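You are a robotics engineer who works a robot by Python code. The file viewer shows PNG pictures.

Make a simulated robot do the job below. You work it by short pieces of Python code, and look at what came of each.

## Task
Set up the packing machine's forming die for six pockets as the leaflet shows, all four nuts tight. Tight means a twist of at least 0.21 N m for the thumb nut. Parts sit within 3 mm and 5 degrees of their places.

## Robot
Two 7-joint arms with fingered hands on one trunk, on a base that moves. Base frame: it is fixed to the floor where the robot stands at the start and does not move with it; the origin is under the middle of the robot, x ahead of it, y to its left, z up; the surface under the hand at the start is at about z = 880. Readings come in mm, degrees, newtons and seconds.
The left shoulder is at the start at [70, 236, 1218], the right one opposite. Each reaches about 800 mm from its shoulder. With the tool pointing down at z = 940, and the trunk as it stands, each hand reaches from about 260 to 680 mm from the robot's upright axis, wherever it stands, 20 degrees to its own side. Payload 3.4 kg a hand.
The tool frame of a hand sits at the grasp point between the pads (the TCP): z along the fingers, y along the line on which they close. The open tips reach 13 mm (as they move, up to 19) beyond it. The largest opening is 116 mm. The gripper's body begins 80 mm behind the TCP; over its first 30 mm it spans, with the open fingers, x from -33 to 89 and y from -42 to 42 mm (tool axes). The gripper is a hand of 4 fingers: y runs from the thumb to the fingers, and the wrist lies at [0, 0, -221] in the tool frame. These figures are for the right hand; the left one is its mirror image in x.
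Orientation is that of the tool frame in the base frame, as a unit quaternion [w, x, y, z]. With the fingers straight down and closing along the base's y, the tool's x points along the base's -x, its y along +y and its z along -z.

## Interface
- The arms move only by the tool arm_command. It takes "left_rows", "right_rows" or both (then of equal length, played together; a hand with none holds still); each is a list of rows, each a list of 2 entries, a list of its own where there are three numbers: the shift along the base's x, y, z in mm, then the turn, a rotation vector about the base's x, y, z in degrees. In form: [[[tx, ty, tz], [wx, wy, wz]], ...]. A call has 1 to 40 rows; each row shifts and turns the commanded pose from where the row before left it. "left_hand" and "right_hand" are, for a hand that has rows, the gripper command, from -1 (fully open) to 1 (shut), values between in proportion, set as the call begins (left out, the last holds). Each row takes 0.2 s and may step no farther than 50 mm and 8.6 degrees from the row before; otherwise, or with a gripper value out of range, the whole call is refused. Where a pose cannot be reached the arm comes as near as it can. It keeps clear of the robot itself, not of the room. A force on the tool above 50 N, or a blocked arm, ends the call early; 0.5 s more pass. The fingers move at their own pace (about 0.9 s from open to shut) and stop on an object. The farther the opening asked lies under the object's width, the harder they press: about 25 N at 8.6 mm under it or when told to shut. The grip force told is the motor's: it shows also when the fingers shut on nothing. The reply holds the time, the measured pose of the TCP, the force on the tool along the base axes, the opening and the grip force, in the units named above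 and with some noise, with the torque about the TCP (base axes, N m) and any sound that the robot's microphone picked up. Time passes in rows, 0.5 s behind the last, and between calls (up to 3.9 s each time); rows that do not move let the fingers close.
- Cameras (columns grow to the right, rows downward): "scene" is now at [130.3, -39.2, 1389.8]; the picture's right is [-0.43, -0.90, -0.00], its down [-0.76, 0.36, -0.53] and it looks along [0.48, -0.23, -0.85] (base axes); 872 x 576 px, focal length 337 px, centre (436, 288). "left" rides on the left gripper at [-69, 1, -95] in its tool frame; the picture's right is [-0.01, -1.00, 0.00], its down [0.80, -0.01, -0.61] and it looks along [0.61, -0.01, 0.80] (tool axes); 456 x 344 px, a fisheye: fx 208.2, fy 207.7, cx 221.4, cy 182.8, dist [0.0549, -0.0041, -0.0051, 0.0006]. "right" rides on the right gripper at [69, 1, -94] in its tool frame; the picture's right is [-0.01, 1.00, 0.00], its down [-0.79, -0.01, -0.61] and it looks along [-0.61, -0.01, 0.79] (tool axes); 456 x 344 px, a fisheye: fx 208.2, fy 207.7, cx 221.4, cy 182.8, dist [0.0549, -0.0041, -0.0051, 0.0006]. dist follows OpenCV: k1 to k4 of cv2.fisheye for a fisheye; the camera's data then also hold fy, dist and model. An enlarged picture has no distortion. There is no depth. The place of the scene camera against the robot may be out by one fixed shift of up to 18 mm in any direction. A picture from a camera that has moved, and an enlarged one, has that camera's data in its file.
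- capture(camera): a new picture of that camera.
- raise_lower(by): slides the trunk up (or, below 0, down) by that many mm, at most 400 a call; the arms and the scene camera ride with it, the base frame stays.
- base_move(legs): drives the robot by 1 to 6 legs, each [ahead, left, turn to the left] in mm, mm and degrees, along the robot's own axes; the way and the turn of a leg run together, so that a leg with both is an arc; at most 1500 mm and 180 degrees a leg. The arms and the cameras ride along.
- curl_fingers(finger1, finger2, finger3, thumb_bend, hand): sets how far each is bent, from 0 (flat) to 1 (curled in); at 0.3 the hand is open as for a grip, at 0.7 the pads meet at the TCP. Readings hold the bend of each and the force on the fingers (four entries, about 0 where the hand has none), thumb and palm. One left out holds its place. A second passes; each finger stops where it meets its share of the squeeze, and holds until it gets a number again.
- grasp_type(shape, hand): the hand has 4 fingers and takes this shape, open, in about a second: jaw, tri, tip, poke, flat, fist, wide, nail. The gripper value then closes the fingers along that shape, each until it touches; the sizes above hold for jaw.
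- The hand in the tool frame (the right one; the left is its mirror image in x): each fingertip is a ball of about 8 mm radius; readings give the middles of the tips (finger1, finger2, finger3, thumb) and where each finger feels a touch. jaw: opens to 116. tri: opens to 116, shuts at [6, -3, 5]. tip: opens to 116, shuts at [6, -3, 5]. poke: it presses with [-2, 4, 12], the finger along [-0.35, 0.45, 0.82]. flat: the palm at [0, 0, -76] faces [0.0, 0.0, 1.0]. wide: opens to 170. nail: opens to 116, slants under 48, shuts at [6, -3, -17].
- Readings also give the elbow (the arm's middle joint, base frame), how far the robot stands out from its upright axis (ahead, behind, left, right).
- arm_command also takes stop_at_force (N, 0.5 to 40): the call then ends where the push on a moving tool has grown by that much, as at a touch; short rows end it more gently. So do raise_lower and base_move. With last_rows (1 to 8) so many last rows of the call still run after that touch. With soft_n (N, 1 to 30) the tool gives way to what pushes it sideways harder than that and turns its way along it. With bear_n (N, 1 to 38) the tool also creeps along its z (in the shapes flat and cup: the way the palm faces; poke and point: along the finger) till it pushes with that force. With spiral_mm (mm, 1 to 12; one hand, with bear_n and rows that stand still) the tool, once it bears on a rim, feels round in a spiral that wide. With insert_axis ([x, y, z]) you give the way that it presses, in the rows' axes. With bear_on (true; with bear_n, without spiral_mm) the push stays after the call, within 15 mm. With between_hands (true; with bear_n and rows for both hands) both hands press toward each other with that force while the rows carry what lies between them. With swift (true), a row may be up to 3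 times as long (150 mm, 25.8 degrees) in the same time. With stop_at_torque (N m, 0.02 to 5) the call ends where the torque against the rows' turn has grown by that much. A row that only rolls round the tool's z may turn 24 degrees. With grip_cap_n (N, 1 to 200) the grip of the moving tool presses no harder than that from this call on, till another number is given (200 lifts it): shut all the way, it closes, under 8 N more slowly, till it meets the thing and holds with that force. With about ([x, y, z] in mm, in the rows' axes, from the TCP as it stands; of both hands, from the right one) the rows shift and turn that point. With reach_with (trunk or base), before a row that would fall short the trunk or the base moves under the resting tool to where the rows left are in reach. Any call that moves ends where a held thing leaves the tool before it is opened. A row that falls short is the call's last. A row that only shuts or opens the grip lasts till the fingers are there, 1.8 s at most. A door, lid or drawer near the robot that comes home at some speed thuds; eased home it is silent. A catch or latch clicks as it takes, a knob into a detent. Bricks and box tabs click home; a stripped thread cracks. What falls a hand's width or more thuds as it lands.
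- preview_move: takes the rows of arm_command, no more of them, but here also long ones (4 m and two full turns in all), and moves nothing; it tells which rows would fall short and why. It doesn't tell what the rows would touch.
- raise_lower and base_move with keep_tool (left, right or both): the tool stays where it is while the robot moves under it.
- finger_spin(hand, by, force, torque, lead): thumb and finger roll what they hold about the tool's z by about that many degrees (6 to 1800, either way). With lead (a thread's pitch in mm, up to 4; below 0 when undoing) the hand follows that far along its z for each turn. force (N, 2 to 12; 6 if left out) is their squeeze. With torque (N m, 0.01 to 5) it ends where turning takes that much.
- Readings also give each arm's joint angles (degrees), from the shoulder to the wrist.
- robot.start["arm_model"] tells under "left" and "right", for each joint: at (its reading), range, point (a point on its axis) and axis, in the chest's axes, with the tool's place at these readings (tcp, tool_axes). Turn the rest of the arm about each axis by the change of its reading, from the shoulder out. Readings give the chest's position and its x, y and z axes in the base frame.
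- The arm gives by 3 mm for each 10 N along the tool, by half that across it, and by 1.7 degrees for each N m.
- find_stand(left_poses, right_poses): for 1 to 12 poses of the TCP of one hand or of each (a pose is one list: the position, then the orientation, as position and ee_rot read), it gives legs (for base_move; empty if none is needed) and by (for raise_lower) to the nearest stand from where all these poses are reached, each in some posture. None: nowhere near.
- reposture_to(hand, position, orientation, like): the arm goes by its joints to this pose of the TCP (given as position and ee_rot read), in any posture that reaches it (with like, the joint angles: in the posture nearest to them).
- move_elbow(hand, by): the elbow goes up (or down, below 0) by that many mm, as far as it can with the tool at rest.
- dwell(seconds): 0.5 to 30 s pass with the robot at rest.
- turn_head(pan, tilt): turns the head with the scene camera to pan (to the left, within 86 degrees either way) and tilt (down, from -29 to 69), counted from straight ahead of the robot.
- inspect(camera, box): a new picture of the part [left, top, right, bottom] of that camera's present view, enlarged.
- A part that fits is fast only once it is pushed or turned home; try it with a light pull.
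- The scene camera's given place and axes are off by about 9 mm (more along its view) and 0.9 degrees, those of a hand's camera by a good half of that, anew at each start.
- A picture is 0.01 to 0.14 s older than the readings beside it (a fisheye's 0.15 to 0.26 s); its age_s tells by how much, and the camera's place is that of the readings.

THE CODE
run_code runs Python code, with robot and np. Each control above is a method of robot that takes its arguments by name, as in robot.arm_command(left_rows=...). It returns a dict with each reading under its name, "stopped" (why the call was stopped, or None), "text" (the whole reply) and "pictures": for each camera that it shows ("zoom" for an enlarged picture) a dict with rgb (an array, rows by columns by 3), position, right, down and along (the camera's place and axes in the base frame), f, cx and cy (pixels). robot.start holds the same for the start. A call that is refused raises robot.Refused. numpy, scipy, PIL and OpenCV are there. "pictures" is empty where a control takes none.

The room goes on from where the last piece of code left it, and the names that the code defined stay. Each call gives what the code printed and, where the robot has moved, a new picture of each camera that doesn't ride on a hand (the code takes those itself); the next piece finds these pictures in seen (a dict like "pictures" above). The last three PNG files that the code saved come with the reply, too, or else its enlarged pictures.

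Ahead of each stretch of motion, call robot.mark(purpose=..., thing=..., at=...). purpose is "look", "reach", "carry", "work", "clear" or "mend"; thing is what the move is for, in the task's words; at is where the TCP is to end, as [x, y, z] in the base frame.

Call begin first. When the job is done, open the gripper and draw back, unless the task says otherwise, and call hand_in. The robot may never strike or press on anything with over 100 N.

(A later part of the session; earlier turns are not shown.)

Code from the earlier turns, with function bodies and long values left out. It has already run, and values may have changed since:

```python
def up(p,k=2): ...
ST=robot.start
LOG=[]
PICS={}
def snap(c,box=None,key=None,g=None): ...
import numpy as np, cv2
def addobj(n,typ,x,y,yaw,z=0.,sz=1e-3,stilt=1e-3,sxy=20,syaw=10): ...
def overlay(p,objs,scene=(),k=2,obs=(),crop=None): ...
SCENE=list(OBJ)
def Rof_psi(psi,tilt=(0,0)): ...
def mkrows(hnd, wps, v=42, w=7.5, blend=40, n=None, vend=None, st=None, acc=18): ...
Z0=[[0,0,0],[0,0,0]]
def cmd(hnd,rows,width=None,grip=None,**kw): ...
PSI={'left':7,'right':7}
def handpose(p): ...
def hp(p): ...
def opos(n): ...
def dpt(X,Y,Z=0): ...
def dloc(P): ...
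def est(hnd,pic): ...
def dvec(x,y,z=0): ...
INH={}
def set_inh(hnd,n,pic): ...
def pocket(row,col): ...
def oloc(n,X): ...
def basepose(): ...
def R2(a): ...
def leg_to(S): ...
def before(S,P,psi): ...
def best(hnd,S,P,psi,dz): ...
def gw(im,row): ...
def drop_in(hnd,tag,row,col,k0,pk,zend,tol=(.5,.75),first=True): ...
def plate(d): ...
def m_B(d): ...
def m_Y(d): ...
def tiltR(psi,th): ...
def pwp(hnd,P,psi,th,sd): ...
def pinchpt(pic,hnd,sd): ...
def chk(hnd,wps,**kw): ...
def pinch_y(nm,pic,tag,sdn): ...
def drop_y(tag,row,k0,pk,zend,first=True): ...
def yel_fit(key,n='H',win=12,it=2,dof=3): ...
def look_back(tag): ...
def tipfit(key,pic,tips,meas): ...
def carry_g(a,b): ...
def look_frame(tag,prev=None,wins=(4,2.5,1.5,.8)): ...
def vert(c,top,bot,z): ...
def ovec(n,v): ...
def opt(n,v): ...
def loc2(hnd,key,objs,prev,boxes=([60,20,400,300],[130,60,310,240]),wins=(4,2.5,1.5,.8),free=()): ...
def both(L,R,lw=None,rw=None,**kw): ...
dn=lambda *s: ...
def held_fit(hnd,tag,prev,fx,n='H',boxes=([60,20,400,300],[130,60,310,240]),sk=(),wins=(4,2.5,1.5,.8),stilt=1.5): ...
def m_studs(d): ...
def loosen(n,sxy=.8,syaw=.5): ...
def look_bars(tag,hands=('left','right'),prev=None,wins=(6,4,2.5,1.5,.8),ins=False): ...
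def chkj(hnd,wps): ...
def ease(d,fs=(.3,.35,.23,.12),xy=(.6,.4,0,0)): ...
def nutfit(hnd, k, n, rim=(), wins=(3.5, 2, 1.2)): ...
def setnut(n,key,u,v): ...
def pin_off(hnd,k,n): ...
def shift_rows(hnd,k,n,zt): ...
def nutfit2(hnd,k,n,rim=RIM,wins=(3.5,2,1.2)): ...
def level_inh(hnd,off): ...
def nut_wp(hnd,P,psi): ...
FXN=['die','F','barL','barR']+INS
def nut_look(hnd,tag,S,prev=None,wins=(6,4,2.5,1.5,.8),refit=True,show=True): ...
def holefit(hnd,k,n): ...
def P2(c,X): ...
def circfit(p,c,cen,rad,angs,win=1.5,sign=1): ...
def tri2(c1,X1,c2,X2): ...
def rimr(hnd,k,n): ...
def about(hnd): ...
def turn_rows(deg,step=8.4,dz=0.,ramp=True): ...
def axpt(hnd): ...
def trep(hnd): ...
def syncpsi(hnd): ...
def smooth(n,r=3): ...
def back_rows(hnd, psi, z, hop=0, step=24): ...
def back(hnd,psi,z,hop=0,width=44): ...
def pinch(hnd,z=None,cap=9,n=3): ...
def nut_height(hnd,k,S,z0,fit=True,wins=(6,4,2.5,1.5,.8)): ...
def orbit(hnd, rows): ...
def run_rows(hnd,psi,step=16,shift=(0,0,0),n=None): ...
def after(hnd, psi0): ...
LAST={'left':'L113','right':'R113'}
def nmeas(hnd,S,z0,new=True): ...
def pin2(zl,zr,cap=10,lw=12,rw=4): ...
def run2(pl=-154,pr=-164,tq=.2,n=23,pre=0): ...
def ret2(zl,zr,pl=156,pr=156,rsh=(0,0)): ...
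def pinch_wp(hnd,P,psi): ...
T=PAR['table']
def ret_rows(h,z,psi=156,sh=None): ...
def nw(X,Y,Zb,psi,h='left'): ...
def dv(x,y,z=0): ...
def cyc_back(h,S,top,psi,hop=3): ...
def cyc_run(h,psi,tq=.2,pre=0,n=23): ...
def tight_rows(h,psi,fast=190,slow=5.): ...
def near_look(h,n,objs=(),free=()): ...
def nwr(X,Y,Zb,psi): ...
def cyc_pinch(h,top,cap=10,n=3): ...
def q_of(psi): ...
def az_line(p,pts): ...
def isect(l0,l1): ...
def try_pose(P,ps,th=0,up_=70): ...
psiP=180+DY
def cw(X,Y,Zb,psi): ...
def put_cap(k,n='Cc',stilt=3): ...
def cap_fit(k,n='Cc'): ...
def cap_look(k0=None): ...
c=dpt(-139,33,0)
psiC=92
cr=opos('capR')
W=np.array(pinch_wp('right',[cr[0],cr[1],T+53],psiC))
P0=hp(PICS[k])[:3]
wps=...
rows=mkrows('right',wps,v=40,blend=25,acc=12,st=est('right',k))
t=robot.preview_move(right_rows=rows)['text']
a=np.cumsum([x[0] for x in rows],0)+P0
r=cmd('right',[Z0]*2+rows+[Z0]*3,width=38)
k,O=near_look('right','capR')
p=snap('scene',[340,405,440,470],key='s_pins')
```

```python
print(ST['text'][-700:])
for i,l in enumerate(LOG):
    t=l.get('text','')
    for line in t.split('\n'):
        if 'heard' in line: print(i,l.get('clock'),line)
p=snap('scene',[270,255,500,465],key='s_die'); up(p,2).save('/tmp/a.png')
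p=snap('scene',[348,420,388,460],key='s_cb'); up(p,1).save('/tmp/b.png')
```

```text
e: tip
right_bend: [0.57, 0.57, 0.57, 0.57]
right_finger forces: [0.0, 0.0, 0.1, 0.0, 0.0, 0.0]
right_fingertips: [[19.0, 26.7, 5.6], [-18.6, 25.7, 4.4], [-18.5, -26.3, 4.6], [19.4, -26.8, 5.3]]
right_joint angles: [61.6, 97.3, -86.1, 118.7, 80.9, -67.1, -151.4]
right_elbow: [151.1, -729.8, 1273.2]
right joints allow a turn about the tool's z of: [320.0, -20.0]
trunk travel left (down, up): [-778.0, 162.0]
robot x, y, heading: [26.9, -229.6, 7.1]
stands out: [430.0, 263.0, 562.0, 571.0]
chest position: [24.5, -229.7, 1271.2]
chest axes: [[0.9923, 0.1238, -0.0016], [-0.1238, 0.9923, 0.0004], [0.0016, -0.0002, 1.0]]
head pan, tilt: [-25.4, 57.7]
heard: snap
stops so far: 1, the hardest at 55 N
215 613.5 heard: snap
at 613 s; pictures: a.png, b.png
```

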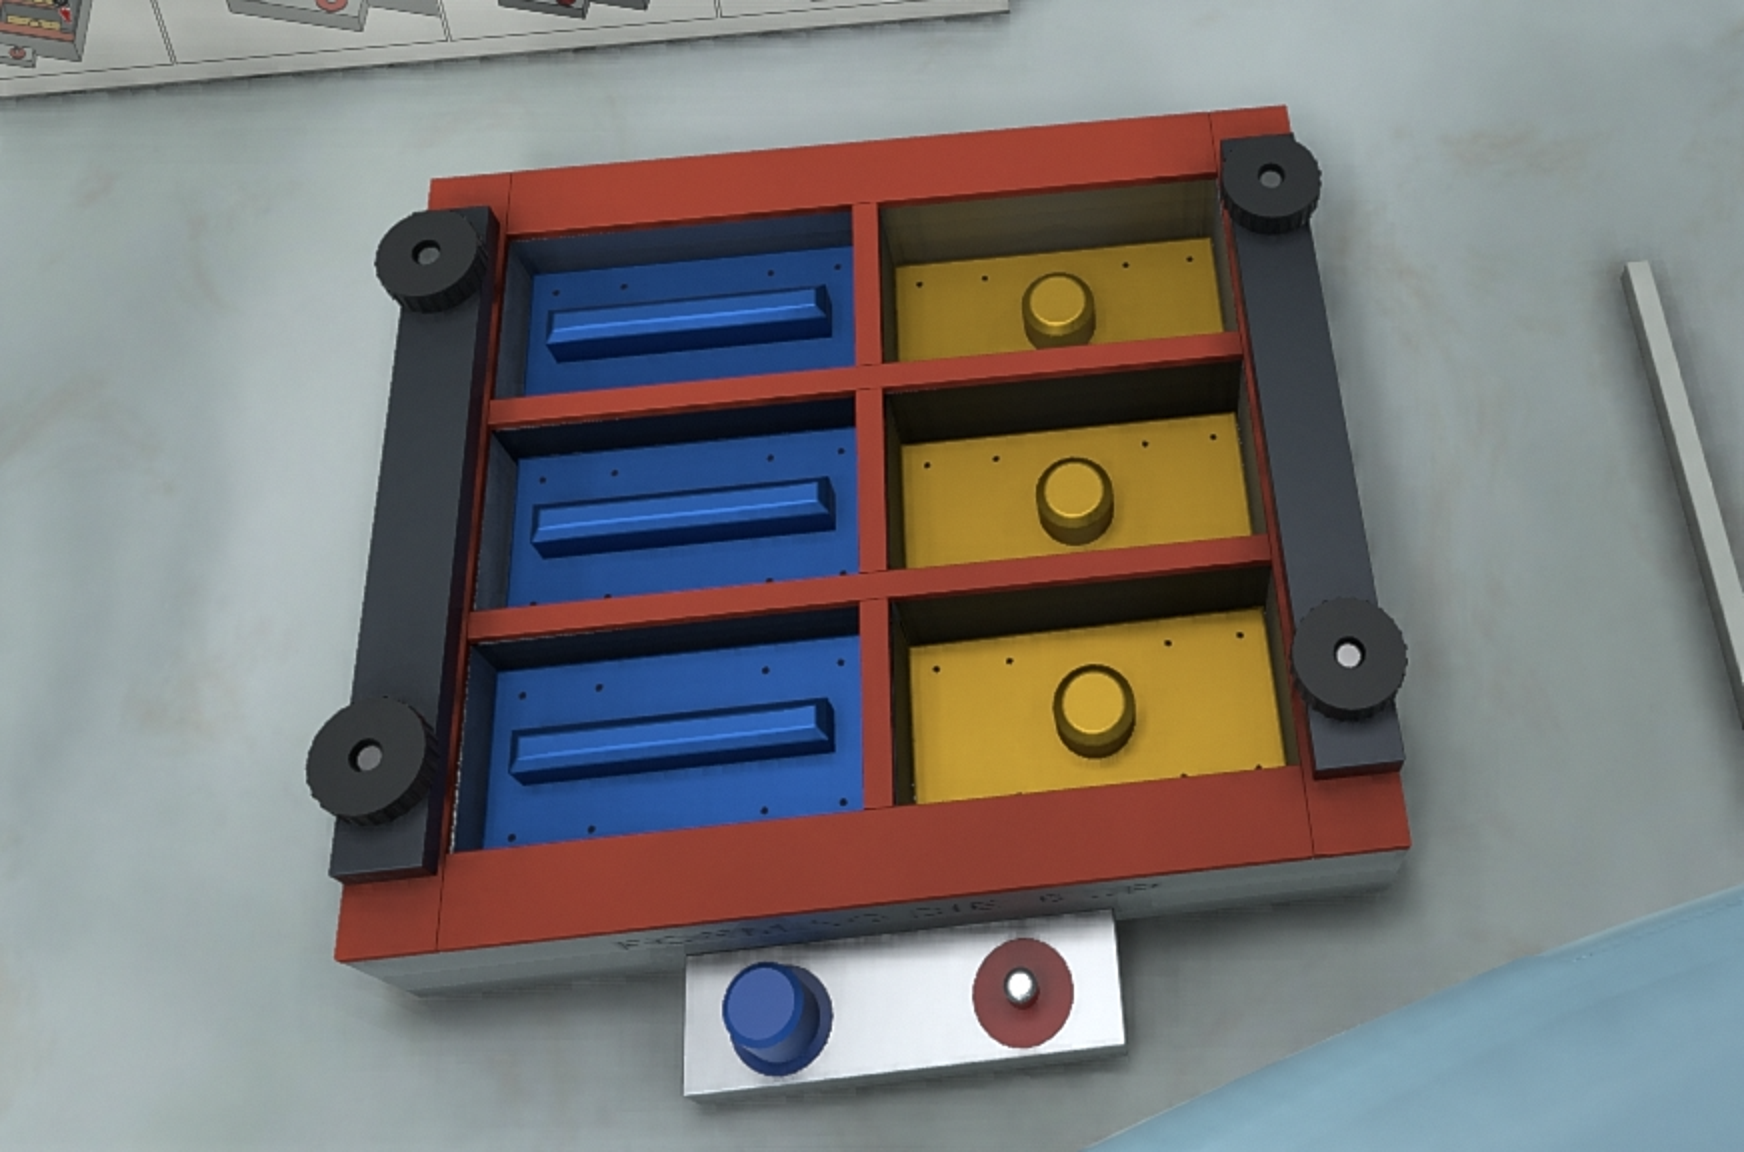

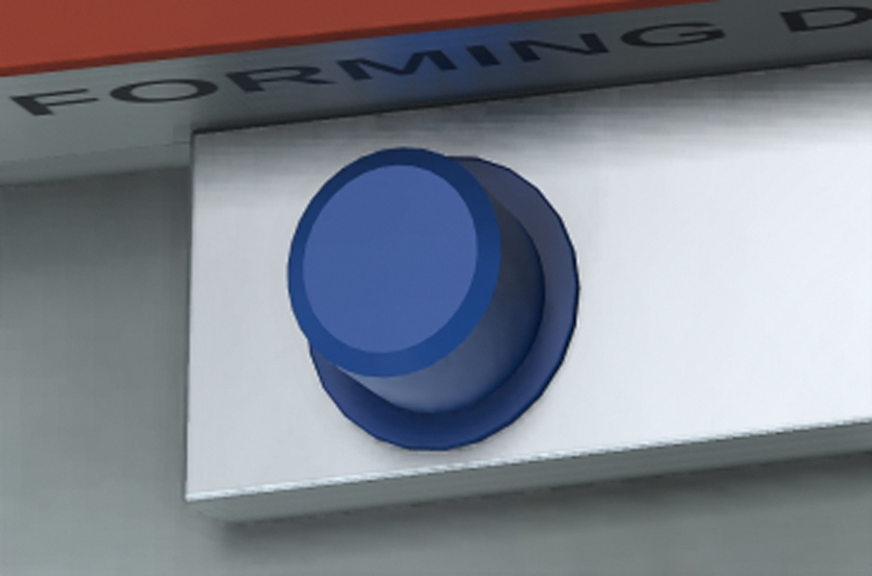

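```python
k=LAST['right']; e=pin_off('right',k,'capR'); X,Rh=handpose(PICS[k]); e[2]-=28.8
rows=[[Rh.apply([e[0]*a,e[1]*b,e[2]*c]).tolist(),[0,0,0]] for a,b,c in ((.4,.4,.3),(.3,.4,.35),(.2,.2,.25),(.1,0,.1))]
r=cmd('right',rows+[Z0]*2,stop_at_force=4)
k,O=near_look('right','capR'); e=pin_off('right',k,'capR')
if abs(e[0])<1.0 and abs(e[1])<2.5 and 26<e[2]<32:
    r=cmd('right',[Z0]*6,width=2,grip_cap_n=10)
    if ST['right_gripper_force']<8: r=cmd('right',[Z0]*2)
    k,O=near_look('right','capR',free=['capR']); print(ST['right_touch'])
overlay(PICS[k+'_0'],['capR'],SCENE,obs=O).save('/tmp/a.png')
```

```text
right t=615.3 stop=None p=[ 405.6 -612.   908.4] psi=92.1 tilt=[-0. -0.] F=[0.1, -0.7, 0.6] T=[-0.04, 0.05, -0.02] w=38.3 g=0.1
   q=[59.3, 95.4, -87.9, 116.9, 78.7, -63.4, -150.6] elbow=[156.4, -726.6, 1270.7] ff=[0.1, 0.0, 0.0, 0.1, 0.0, 0.0]
   >> stops so far: 1, the hardest at 55 N
R160 [ 406.97 -611.63  908.27   91.92   -0.04   -0.03] [ 111.02 -374.61   29.85] reading [ 405.6 -612.   908.4]
capR vs pinch [ 1.14  0.02 29.86]
at 615 s; pictures: scene, a.png
```

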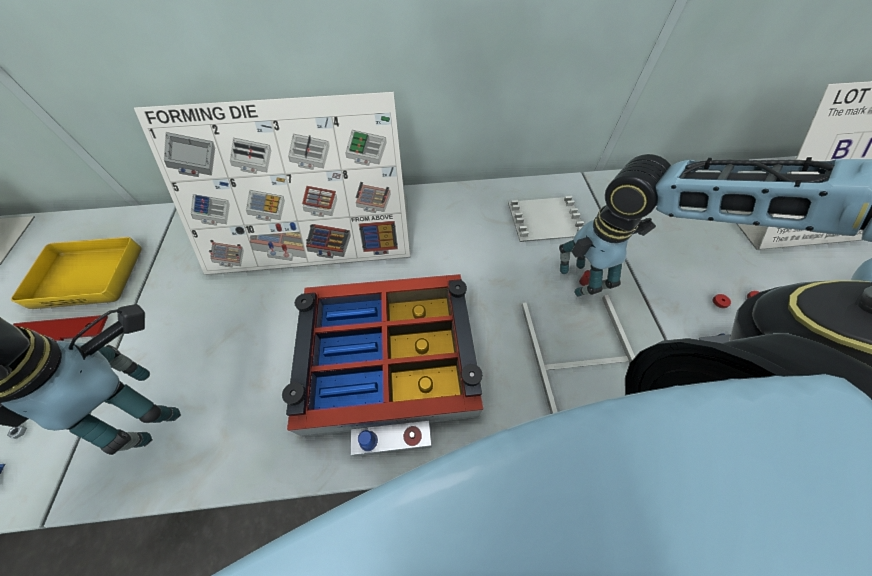

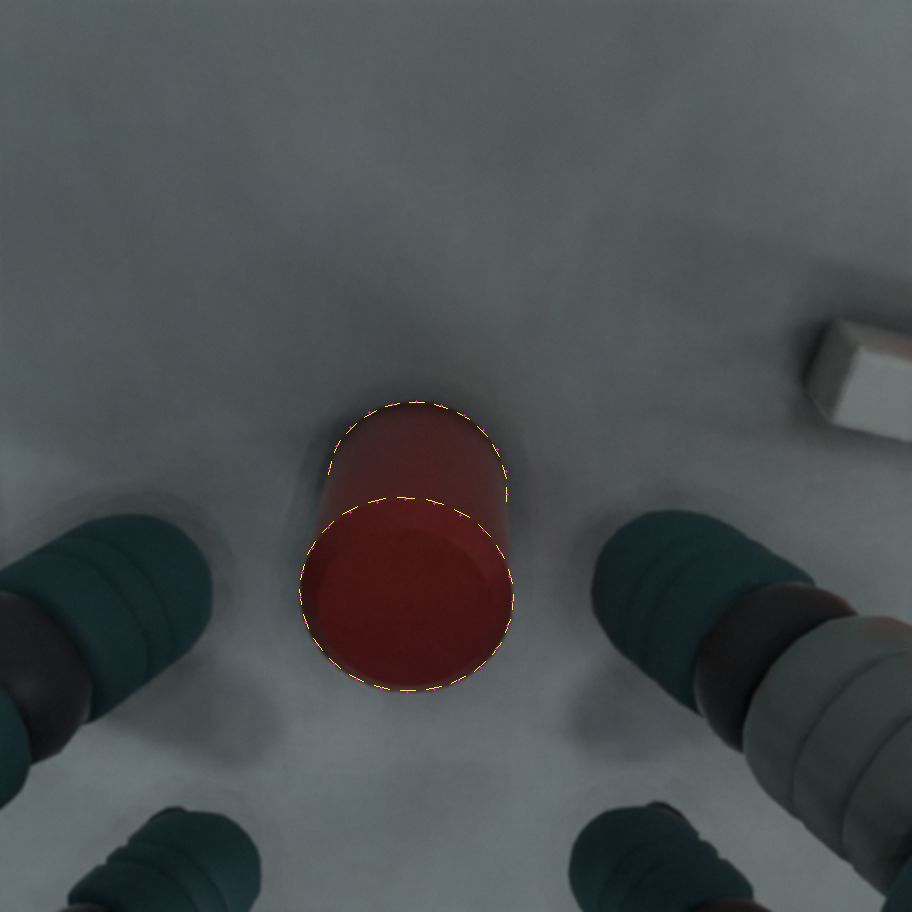

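```python
X,Rh=handpose(PICS[LAST['right']])
r=cmd('right',[[Rh.apply([.9,0,1.0]).tolist(),[0,0,0]]]+[Z0]*6,width=2,grip_cap_n=10)
if ST['right_gripper_force']<8: r=cmd('right',[Z0]*2)
k,O=near_look('right','capR'); print(ST['right_touch'])
overlay(PICS[k+'_0'],['capR'],SCENE,obs=O).save('/tmp/a.png')
set_inh('right','capR',k); print(INH['right'][2])
wps=[cw(113,-393,35,psiC),cw(100,-330,88,psiC+6),cw(85,-240,104,112),cw(25,-95,108,140),cw(-95,-25,100,psiP-3),cw(-141,-33,78,psiP),cw(-140.5,-33,58,psiP)]
rows=mkrows('right',wps,v=36,blend=25,acc=11,st=est('right',k)); print(len(rows),robot.preview_move(right_rows=rows)['text'][:400])
a=np.cumsum([x[0] for x in rows],0)+hp(PICS[k])[:3]; pss=np.cumsum([x[1][2] for x in rows])+psiC
print([tuple((dloc(p+Rof_psi(q).apply(INH['right'][2]))-[0,0,1.4]).round(0).astype(int).tolist()) for p,q in zip(a,pss)])
print(robot.preview_move(right_rows=rows+dn(12,12,14))['text'][:300])
```

```text
right t=617.3 stop=None p=[ 404.2 -612.5  907.1] psi=92.1 tilt=[-0. -0.] F=[0.3, 0.0, -0.2] T=[-0.01, 0.01, -0.01] w=10.1 g=9.8
   q=[59.3, 95.3, -88.0, 116.9, 78.7, -63.3, -150.5] elbow=[160.8, -725.9, 1270.1] ff=[7.9, 0.0, 0.0, 0.0, 7.7, 0.0]
   >> stops so far: 1, the hardest at 55 N
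R161 [ 406.73 -612.09  906.97   91.84   -0.03   -0.01] [ 110.87 -375.11   28.54] reading [ 404.2 -612.5  907.1]
capR vs pinch [ 0.7  -0.28 28.56]
[[19.5, 11.5, 5.1], None, None, [18.6, -8.7, 5.0]]
[19.7   1.52 28.56]
19 every row is in reach
right fingertips at the last pose, as now bent (base frame): [[222.0, -242.0, 962.0], [186.0, -225.0, 962.0], [189.0, -213.0, 962.0], [228.0, -212.0, 962.0]]
[(114, -394, 9), (113, -390, 31), (108, -369, 55), (103, -342, 77), (97, -310, 92), (91, -275, 98), (84, -240, 103), (71, -207, 105), (58, -173, 106), (44, -139, 107), (29, -106, 108), (3, -82, 107), (-28, -64, 104), (-59, -46, 102), (-91, -29, 99), (-118, -29, 89), (-136, -32, 77), (-141, -33, 65), (-140, -33, 58)]
every row is in reach
right fingertips at the last pose, as now bent (base frame): [[222.0, -242.0, 924.0], [186.0, -225.0, 924.0], [189.0, -213.0, 924.0], [228.0, -212.0, 924.0]]
at 617 s; pictures: scene, a.png
```

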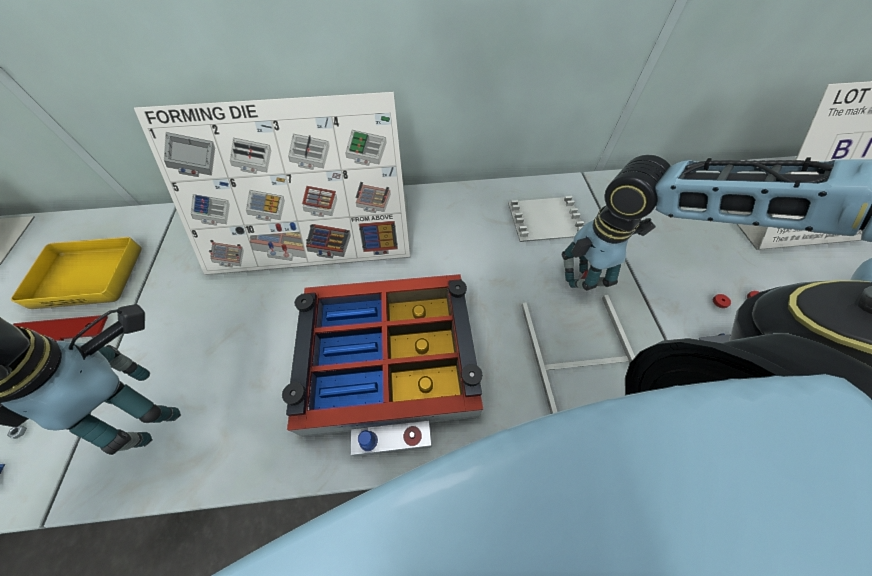

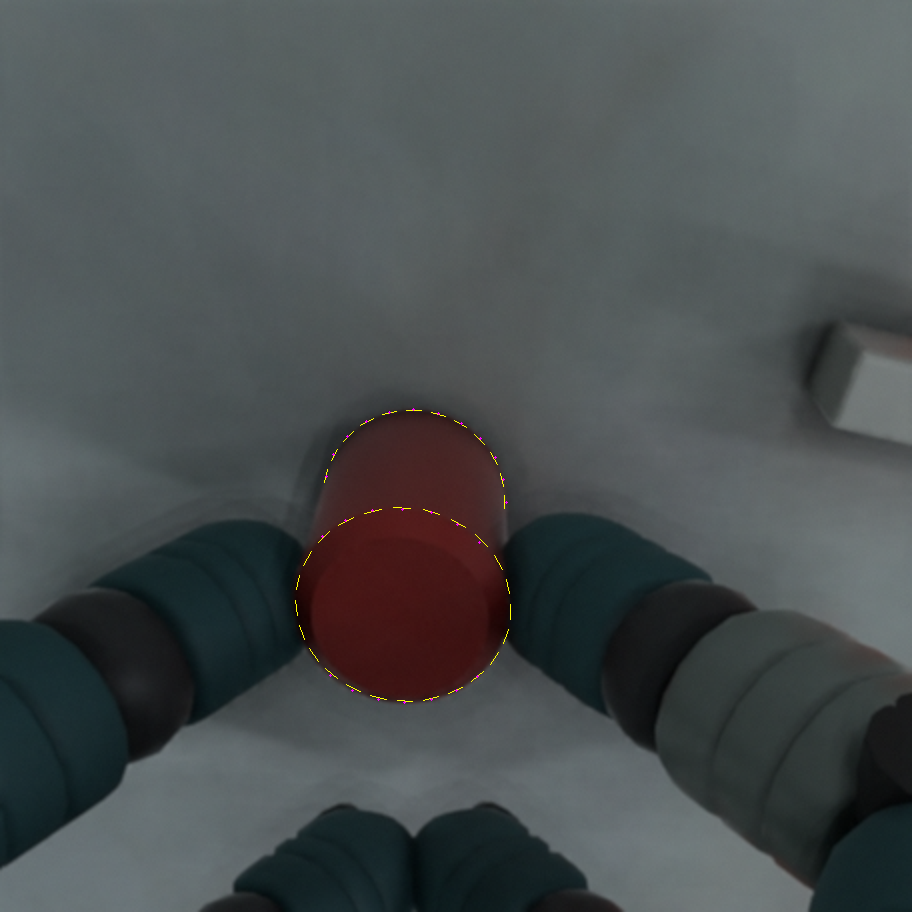

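```python
robot.mark(purpose='carry',thing='red cap',at=[float(x) for x in cw(-139,-33,22.3,psiP)[:3]])
SCENE.remove('capR')
r=cmd('right',rows+[Z0]*3); PSI['right']=psiP; syncpsi('right')
k,b=cap_look()
overlay(PICS[k+'_2'],FXN+['Cc','capB'],SCENE+['Cc']).save('/tmp/b.png')
```

```text
right t=622.6 stop=None p=[ 207.  -221.1  968. ] psi=168.6 tilt=[-0.15 -0.33] F=[-0.2, -0.1, -0.4] T=[-0.02, -0.01, -0.01] w=10.1 g=10.8
   q=[71.2, 16.1, -99.2, 138.6, 67.1, -94.5, -128.5] elbow=[380.6, -473.1, 1176.4] ff=[9.3, 0.1, 0.0, 0.0, 9.4, 0.0]
   >> stops so far: 1, the hardest at 55 N
R162 cap bottom [-140.58  -33.3    58.35] top [-140.53  -32.9    88.24] lean deg [0.1 0.8] in hand [19.83  1.45 28.56] hand [ 208.4 -222.3  966.8  168.7    0.2    0.3]
at 623 s; pictures: scene, a.png, b.png
```

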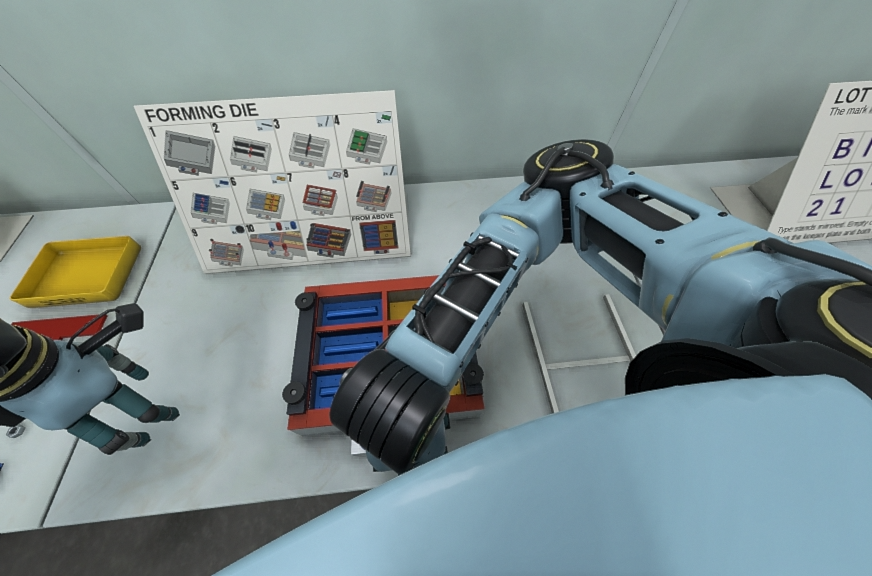

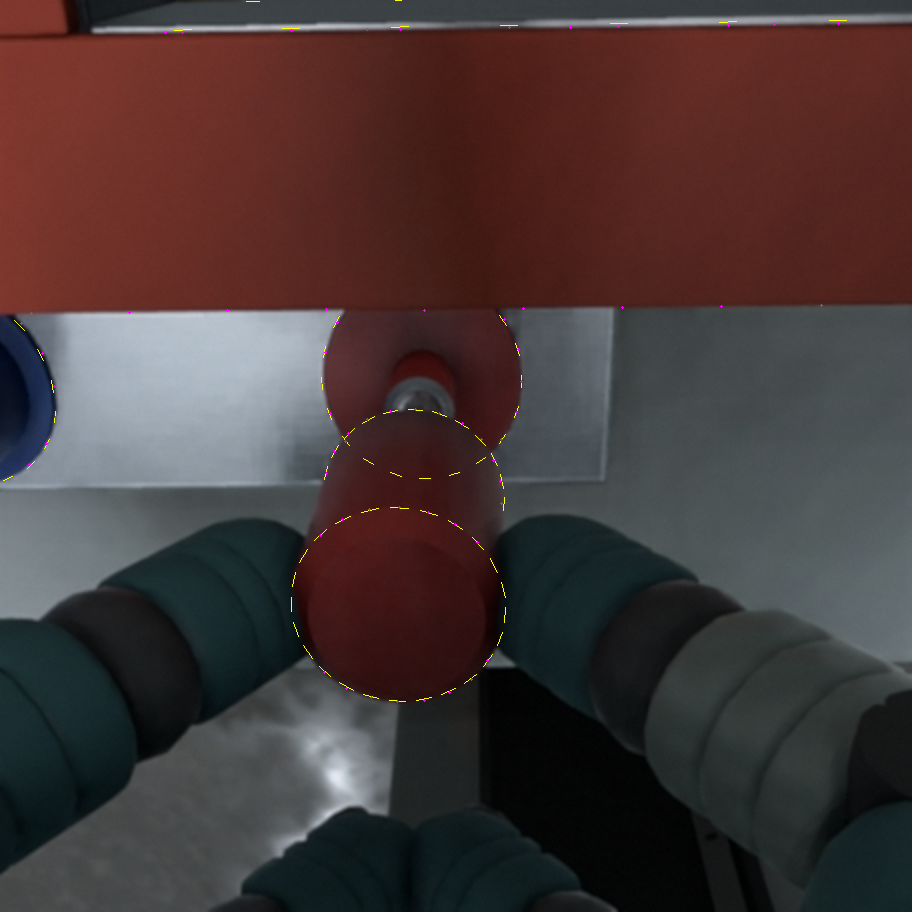

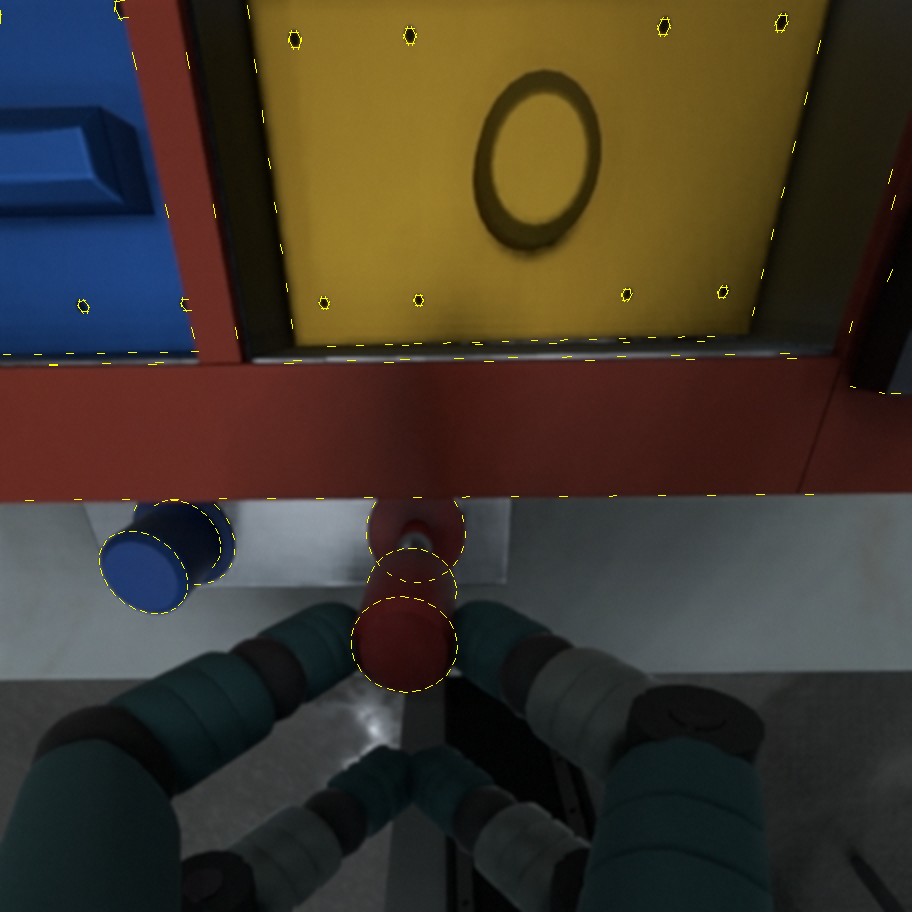

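```python
X,Rh=handpose(PICS[k]); INH['right']=('cap',INH['right'][1],Rh.inv().apply(opos('Cc')-X))
d=dv(-139-b[0],-33-b[1],38.5-b[2]); print(d)
rows=[[[d[0]*a,d[1]*a,d[2]*c],[0,0,0]] for a,c in ((.35,.2),(.4,.35),(.2,.3),(.05,.15))]
r=cmd('right',rows+[Z0]*2,stop_at_force=3)
k,b=cap_look()
ee=np.array([-138.8-b[0],-33-b[1]]); print(ee)
if np.hypot(*ee)<1.3 and not r['stopped']:
    d=dv(ee[0]*.7,ee[1]*.7,-.6)
    r=cmd('right',[[d.tolist(),[0,0,0]]]+dn(1,1,1,1.2,1.5,1.5,1.5,1.5,1.5,1.2,1,1,.8,.8,.8,.8)+[Z0]*2,stop_at_force=3.2)
    k,b=cap_look()
```

```text
[  1.61  -0.02 -19.85]
right t=624.0 stop=None p=[ 207.8 -221.6  945.4] psi=168.6 tilt=[-0.15 -0.33] F=[-0.1, 0.9, 0.0] T=[0.05, 0.0, -0.01] w=10.1 g=10.1
   q=[69.9, 16.7, -102.6, 137.1, 63.3, -92.3, -129.5] elbow=[375.2, -474.4, 1171.3] ff=[9.5, 0.0, 0.0, 0.0, 9.5, 0.1]
   >> stops so far: 1, the hardest at 55 N
R163 cap bottom [-139.68  -34.3    38.03] top [-139.88  -33.81   67.93] lean deg [-0.4  1. ] in hand [20.08  1.43 28.36] hand [ 208.7 -223.3  946.2  168.6    0.    -0. ]
[0.88 1.3 ]
at 624 s; pictures: scene, a.png
```

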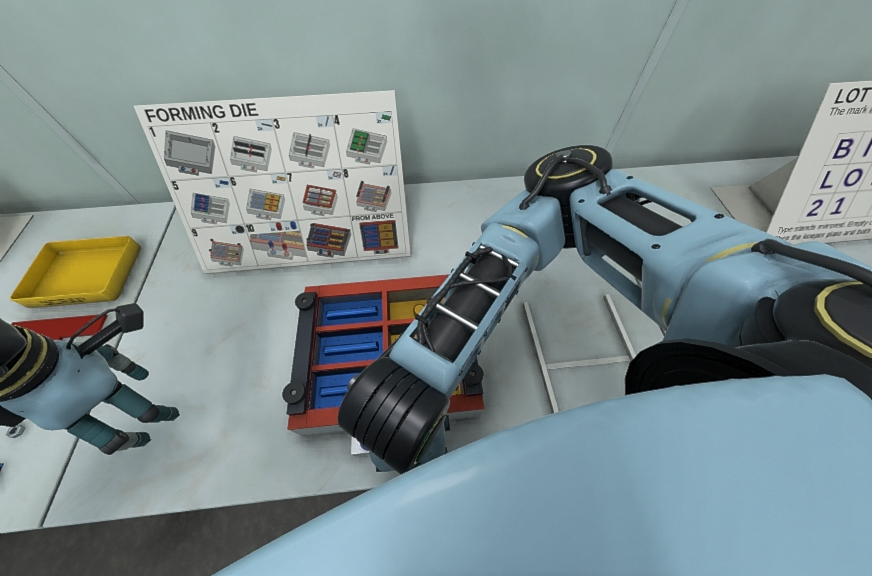

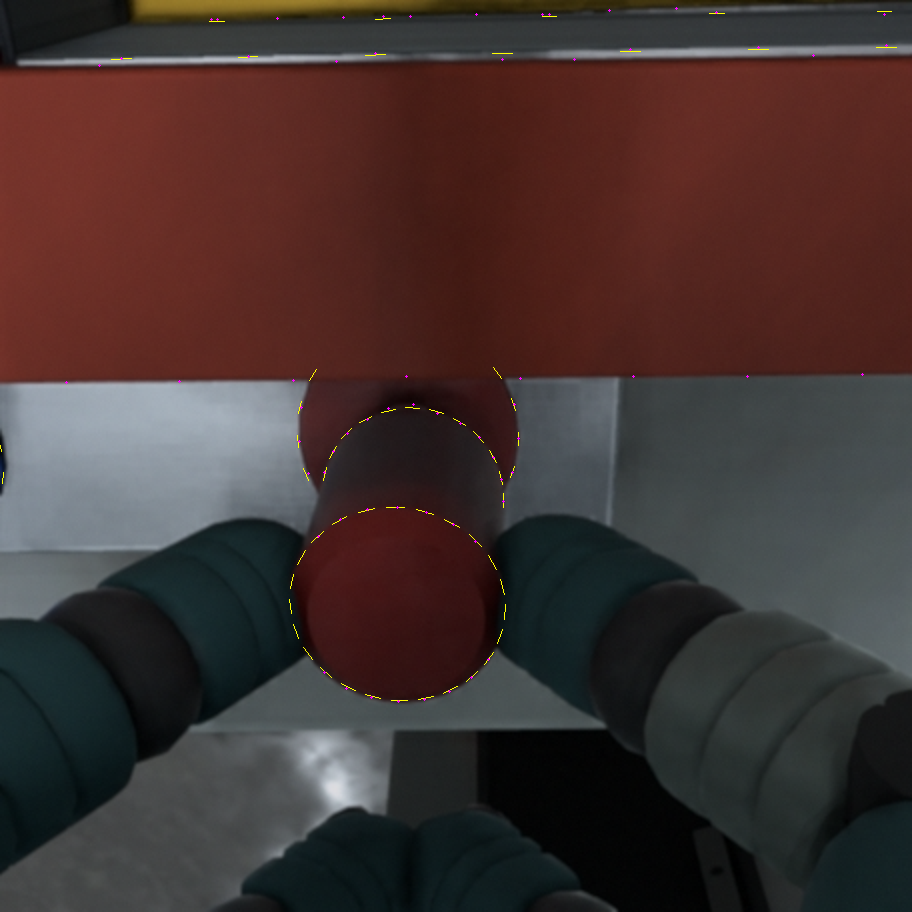

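```python
d=dv(ee[0]*.85,ee[1]*.8,-1.2)
r=cmd('right',[[(d*.6).tolist(),[0,0,0]],[(d*.4).tolist(),[0,0,0]]]+dn(.8,.8,1,1.2,1.5,1.5,1.5,1.5,1.5,1.2,1,1,.8,.8,.8)+[Z0]*2,stop_at_force=3.2)
k,b=cap_look()
```

```text
right t=628.0 stop=stopped in row 18 (right hand): the force on the tool changed by as much as was asked; the commanded pose now lies on the row's line, as far along as the tool got p=[ 208.5 -221.8  931.4] psi=168.6 tilt=[-0.15 -0.33] F=[-0.5, -0.2, 1.9] T=[0.02, 0.0, -0.01] w=10.1 g=10.4
   q=[69.0, 16.8, -105.1, 135.4, 60.7, -90.6, -130.2] elbow=[376.6, -474.9, 1164.9] ff=[9.8, 0.1, 0.0, 0.0, 9.7, 0.0]
   >> stops so far: 1, the hardest at 55 N
R164 cap bottom [-139.09  -32.99   21.48] top [-139.22  -32.74   51.38] lean deg [-0.3  0.5] in hand [19.76  1.28 28.3 ] hand [ 209.7 -222.3  929.5  168.7   -0.1   -0.2]
at 628 s; pictures: scene, a.png
```

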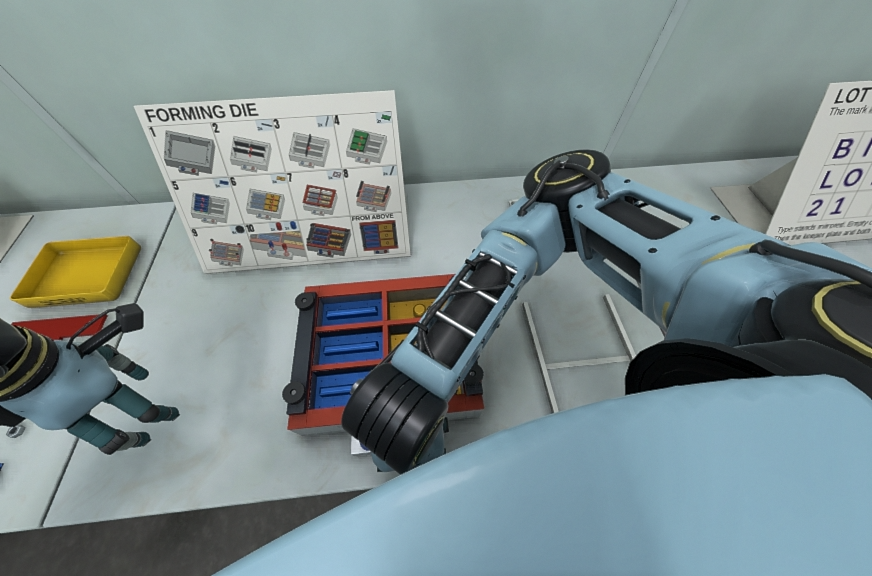

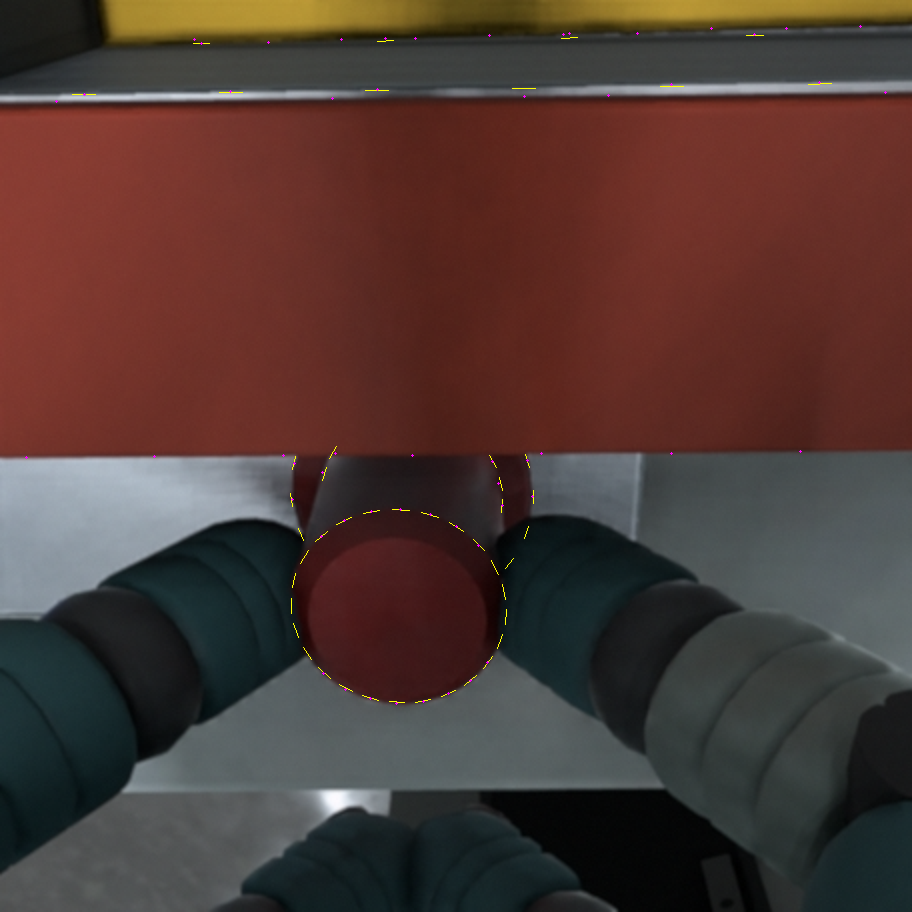

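```python
robot.mark(purpose='work',thing='red cap (push home)',at=[208,-222,930])
r=cmd('right',dn(.8,.8,.8,.8)+[Z0]*2,stop_at_force=7.5); print(r['text'].split('head pan')[1])
k,b=cap_look()
```

```text
right t=630.0 stop=stopped in row 6 (right hand): the force on the tool changed by as much as was asked; the commanded pose now lies on the row's line, as far along as the tool got p=[ 208.8 -222.   931.2] psi=168.6 tilt=[-0.18 -0.67] F=[-0.4, -0.6, 3.3] T=[-0.02, -0.06, -0.01] w=10.1 g=9.5
   q=[69.1, 16.5, -105.2, 135.4, 60.6, -90.8, -130.0] elbow=[377.6, -475.7, 1166.9] ff=[10.8, 0.0, 0.0, 0.0, 9.8, 0.0]
   >> heard: snap
   >> stops so far: 1, the hardest at 55 N
, tilt: [-25.4, 57.7]
heard: snap
stops so far: 1, the hardest at 55 N
stopped in row 6 (right hand): the force on the tool changed by as much as was asked; the commanded pose now lies on the row's line, as far along as the tool got
R165 cap bottom [-138.87  -33.16   21.68] top [-138.84  -32.96   51.58] lean deg [0.1 0.4] in hand [19.41  1.28 28.22] hand [ 210.2 -222.5  929.6  168.6   -0.1   -0.3]
at 630 s; pictures: scene, a.png
```

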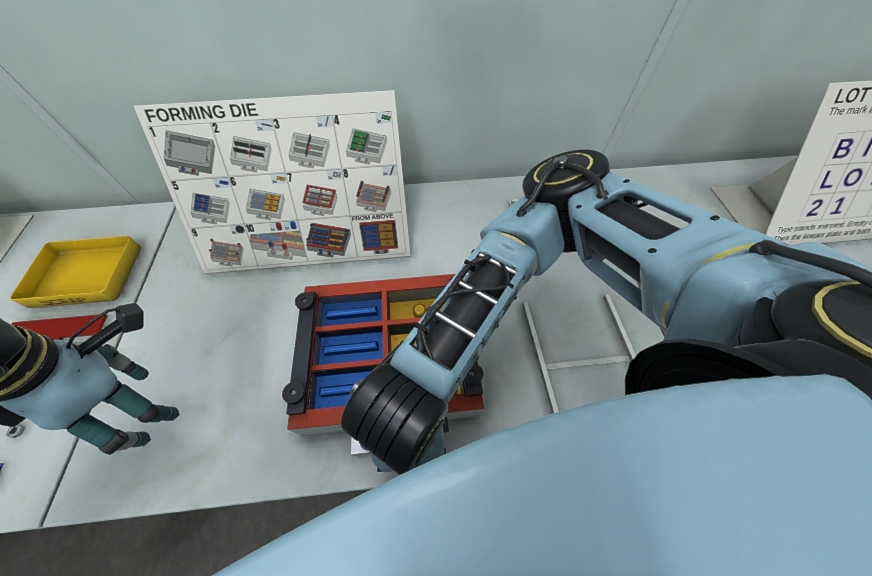

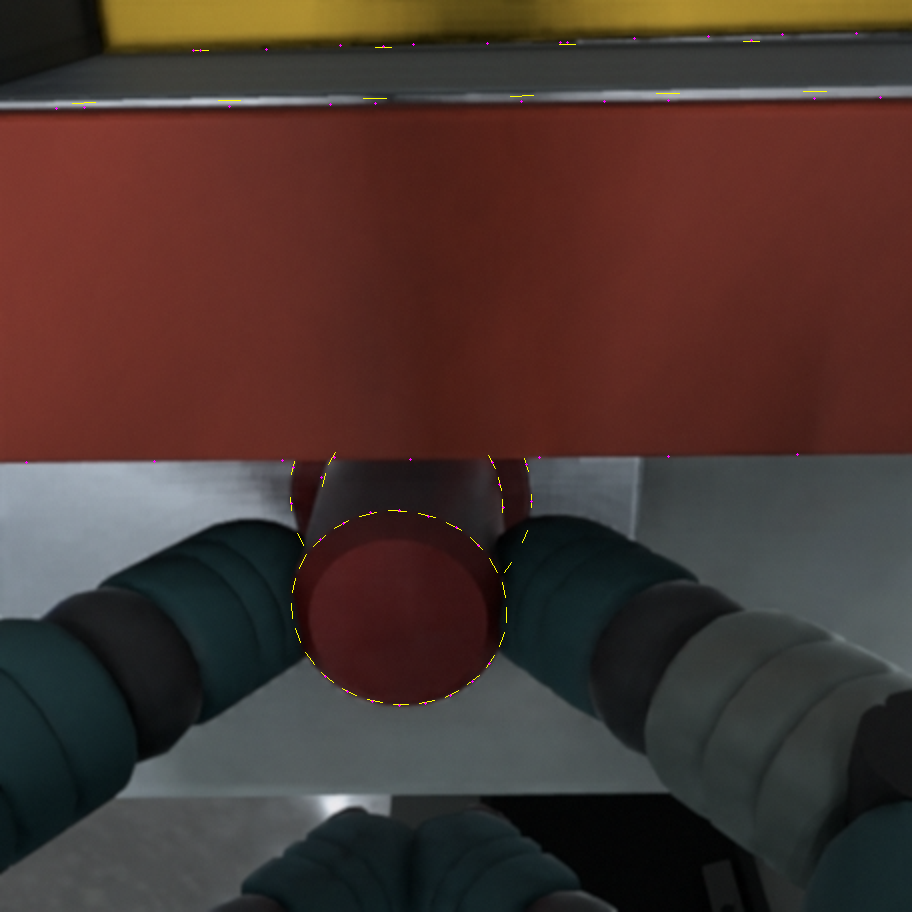

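```python
k=LAST['right']; P0=hp(PICS[k])[:3]
E=dpt(70,-300,165)
wps=[(P0[0]-1,P0[1],P0[2]+38,psiP,0,0),(*dpt(-105,-25,126),psiP-5,0,0),(*dpt(15,-115,145),138,0,0),(*E,100,0,0)]
rows=mkrows('right',wps,v=40,blend=25,acc=12,st=est('right',k)); t=robot.preview_move(right_rows=rows)['text']; print(len(rows),t[:200])
a=np.cumsum([x[0] for x in rows],0)+P0
print([tuple(dloc(p).round(0).astype(int).tolist()) for p in a])
assert 'every row' in t
robot.mark(purpose='clear',thing='red cap',at=[float(x) for x in E])
r=cmd('right',[Z0]*2+rows+[Z0]*2,width=34); PSI['right']=100; syncpsi('right')
p=snap('scene',[270,255,500,465],key='s_die'); up(p,2).save('/tmp/a.png')
p=snap('scene',[340,405,440,470],key='s_pins'); up(p,1).save('/tmp/b.png')
p=snap('scene',[295,212,405,265],key='s_leaf11'); up(p,1).save('/tmp/c.png')
```

```text
15 every row is in reach
right fingertips at the last pose, as now bent (base frame): [[368.0, -551.0, 1040.0], [371.0, -512.0, 1039.0], [383.0, -510.0, 1039.0], [399.0, -545.0, 1040.0]]
[(-159, -32, 63), (-156, -32, 85), (-131, -28, 108), (-98, -31, 126), (-68, -53, 132), (-37, -76, 137), (-7, -99, 142), (18, -126, 146), (29, -161, 150), (39, -196, 154), (49, -231, 158), (58, -259, 161), (64, -280, 163), (68, -294, 164), (70, -300, 165)]
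right t=635.7 stop=None p=[ 380.8 -530.3 1042.8] psi=100.1 tilt=[-0.57  0.03] F=[-0.7, -0.4, 0.5] T=[-0.01, -0.03, 0.0] w=34.7 g=0.1
   q=[74.7, 97.5, -76.2, 136.7, 90.0, -87.9, -143.5] elbow=[149.1, -726.6, 1280.4] ff=[0.1, 0.0, 0.1, 0.1, 0.1, 0.0]
   >> stops so far: 1, the hardest at 55 N
at 636 s; pictures: scene, a.png, b.png, c.png
```

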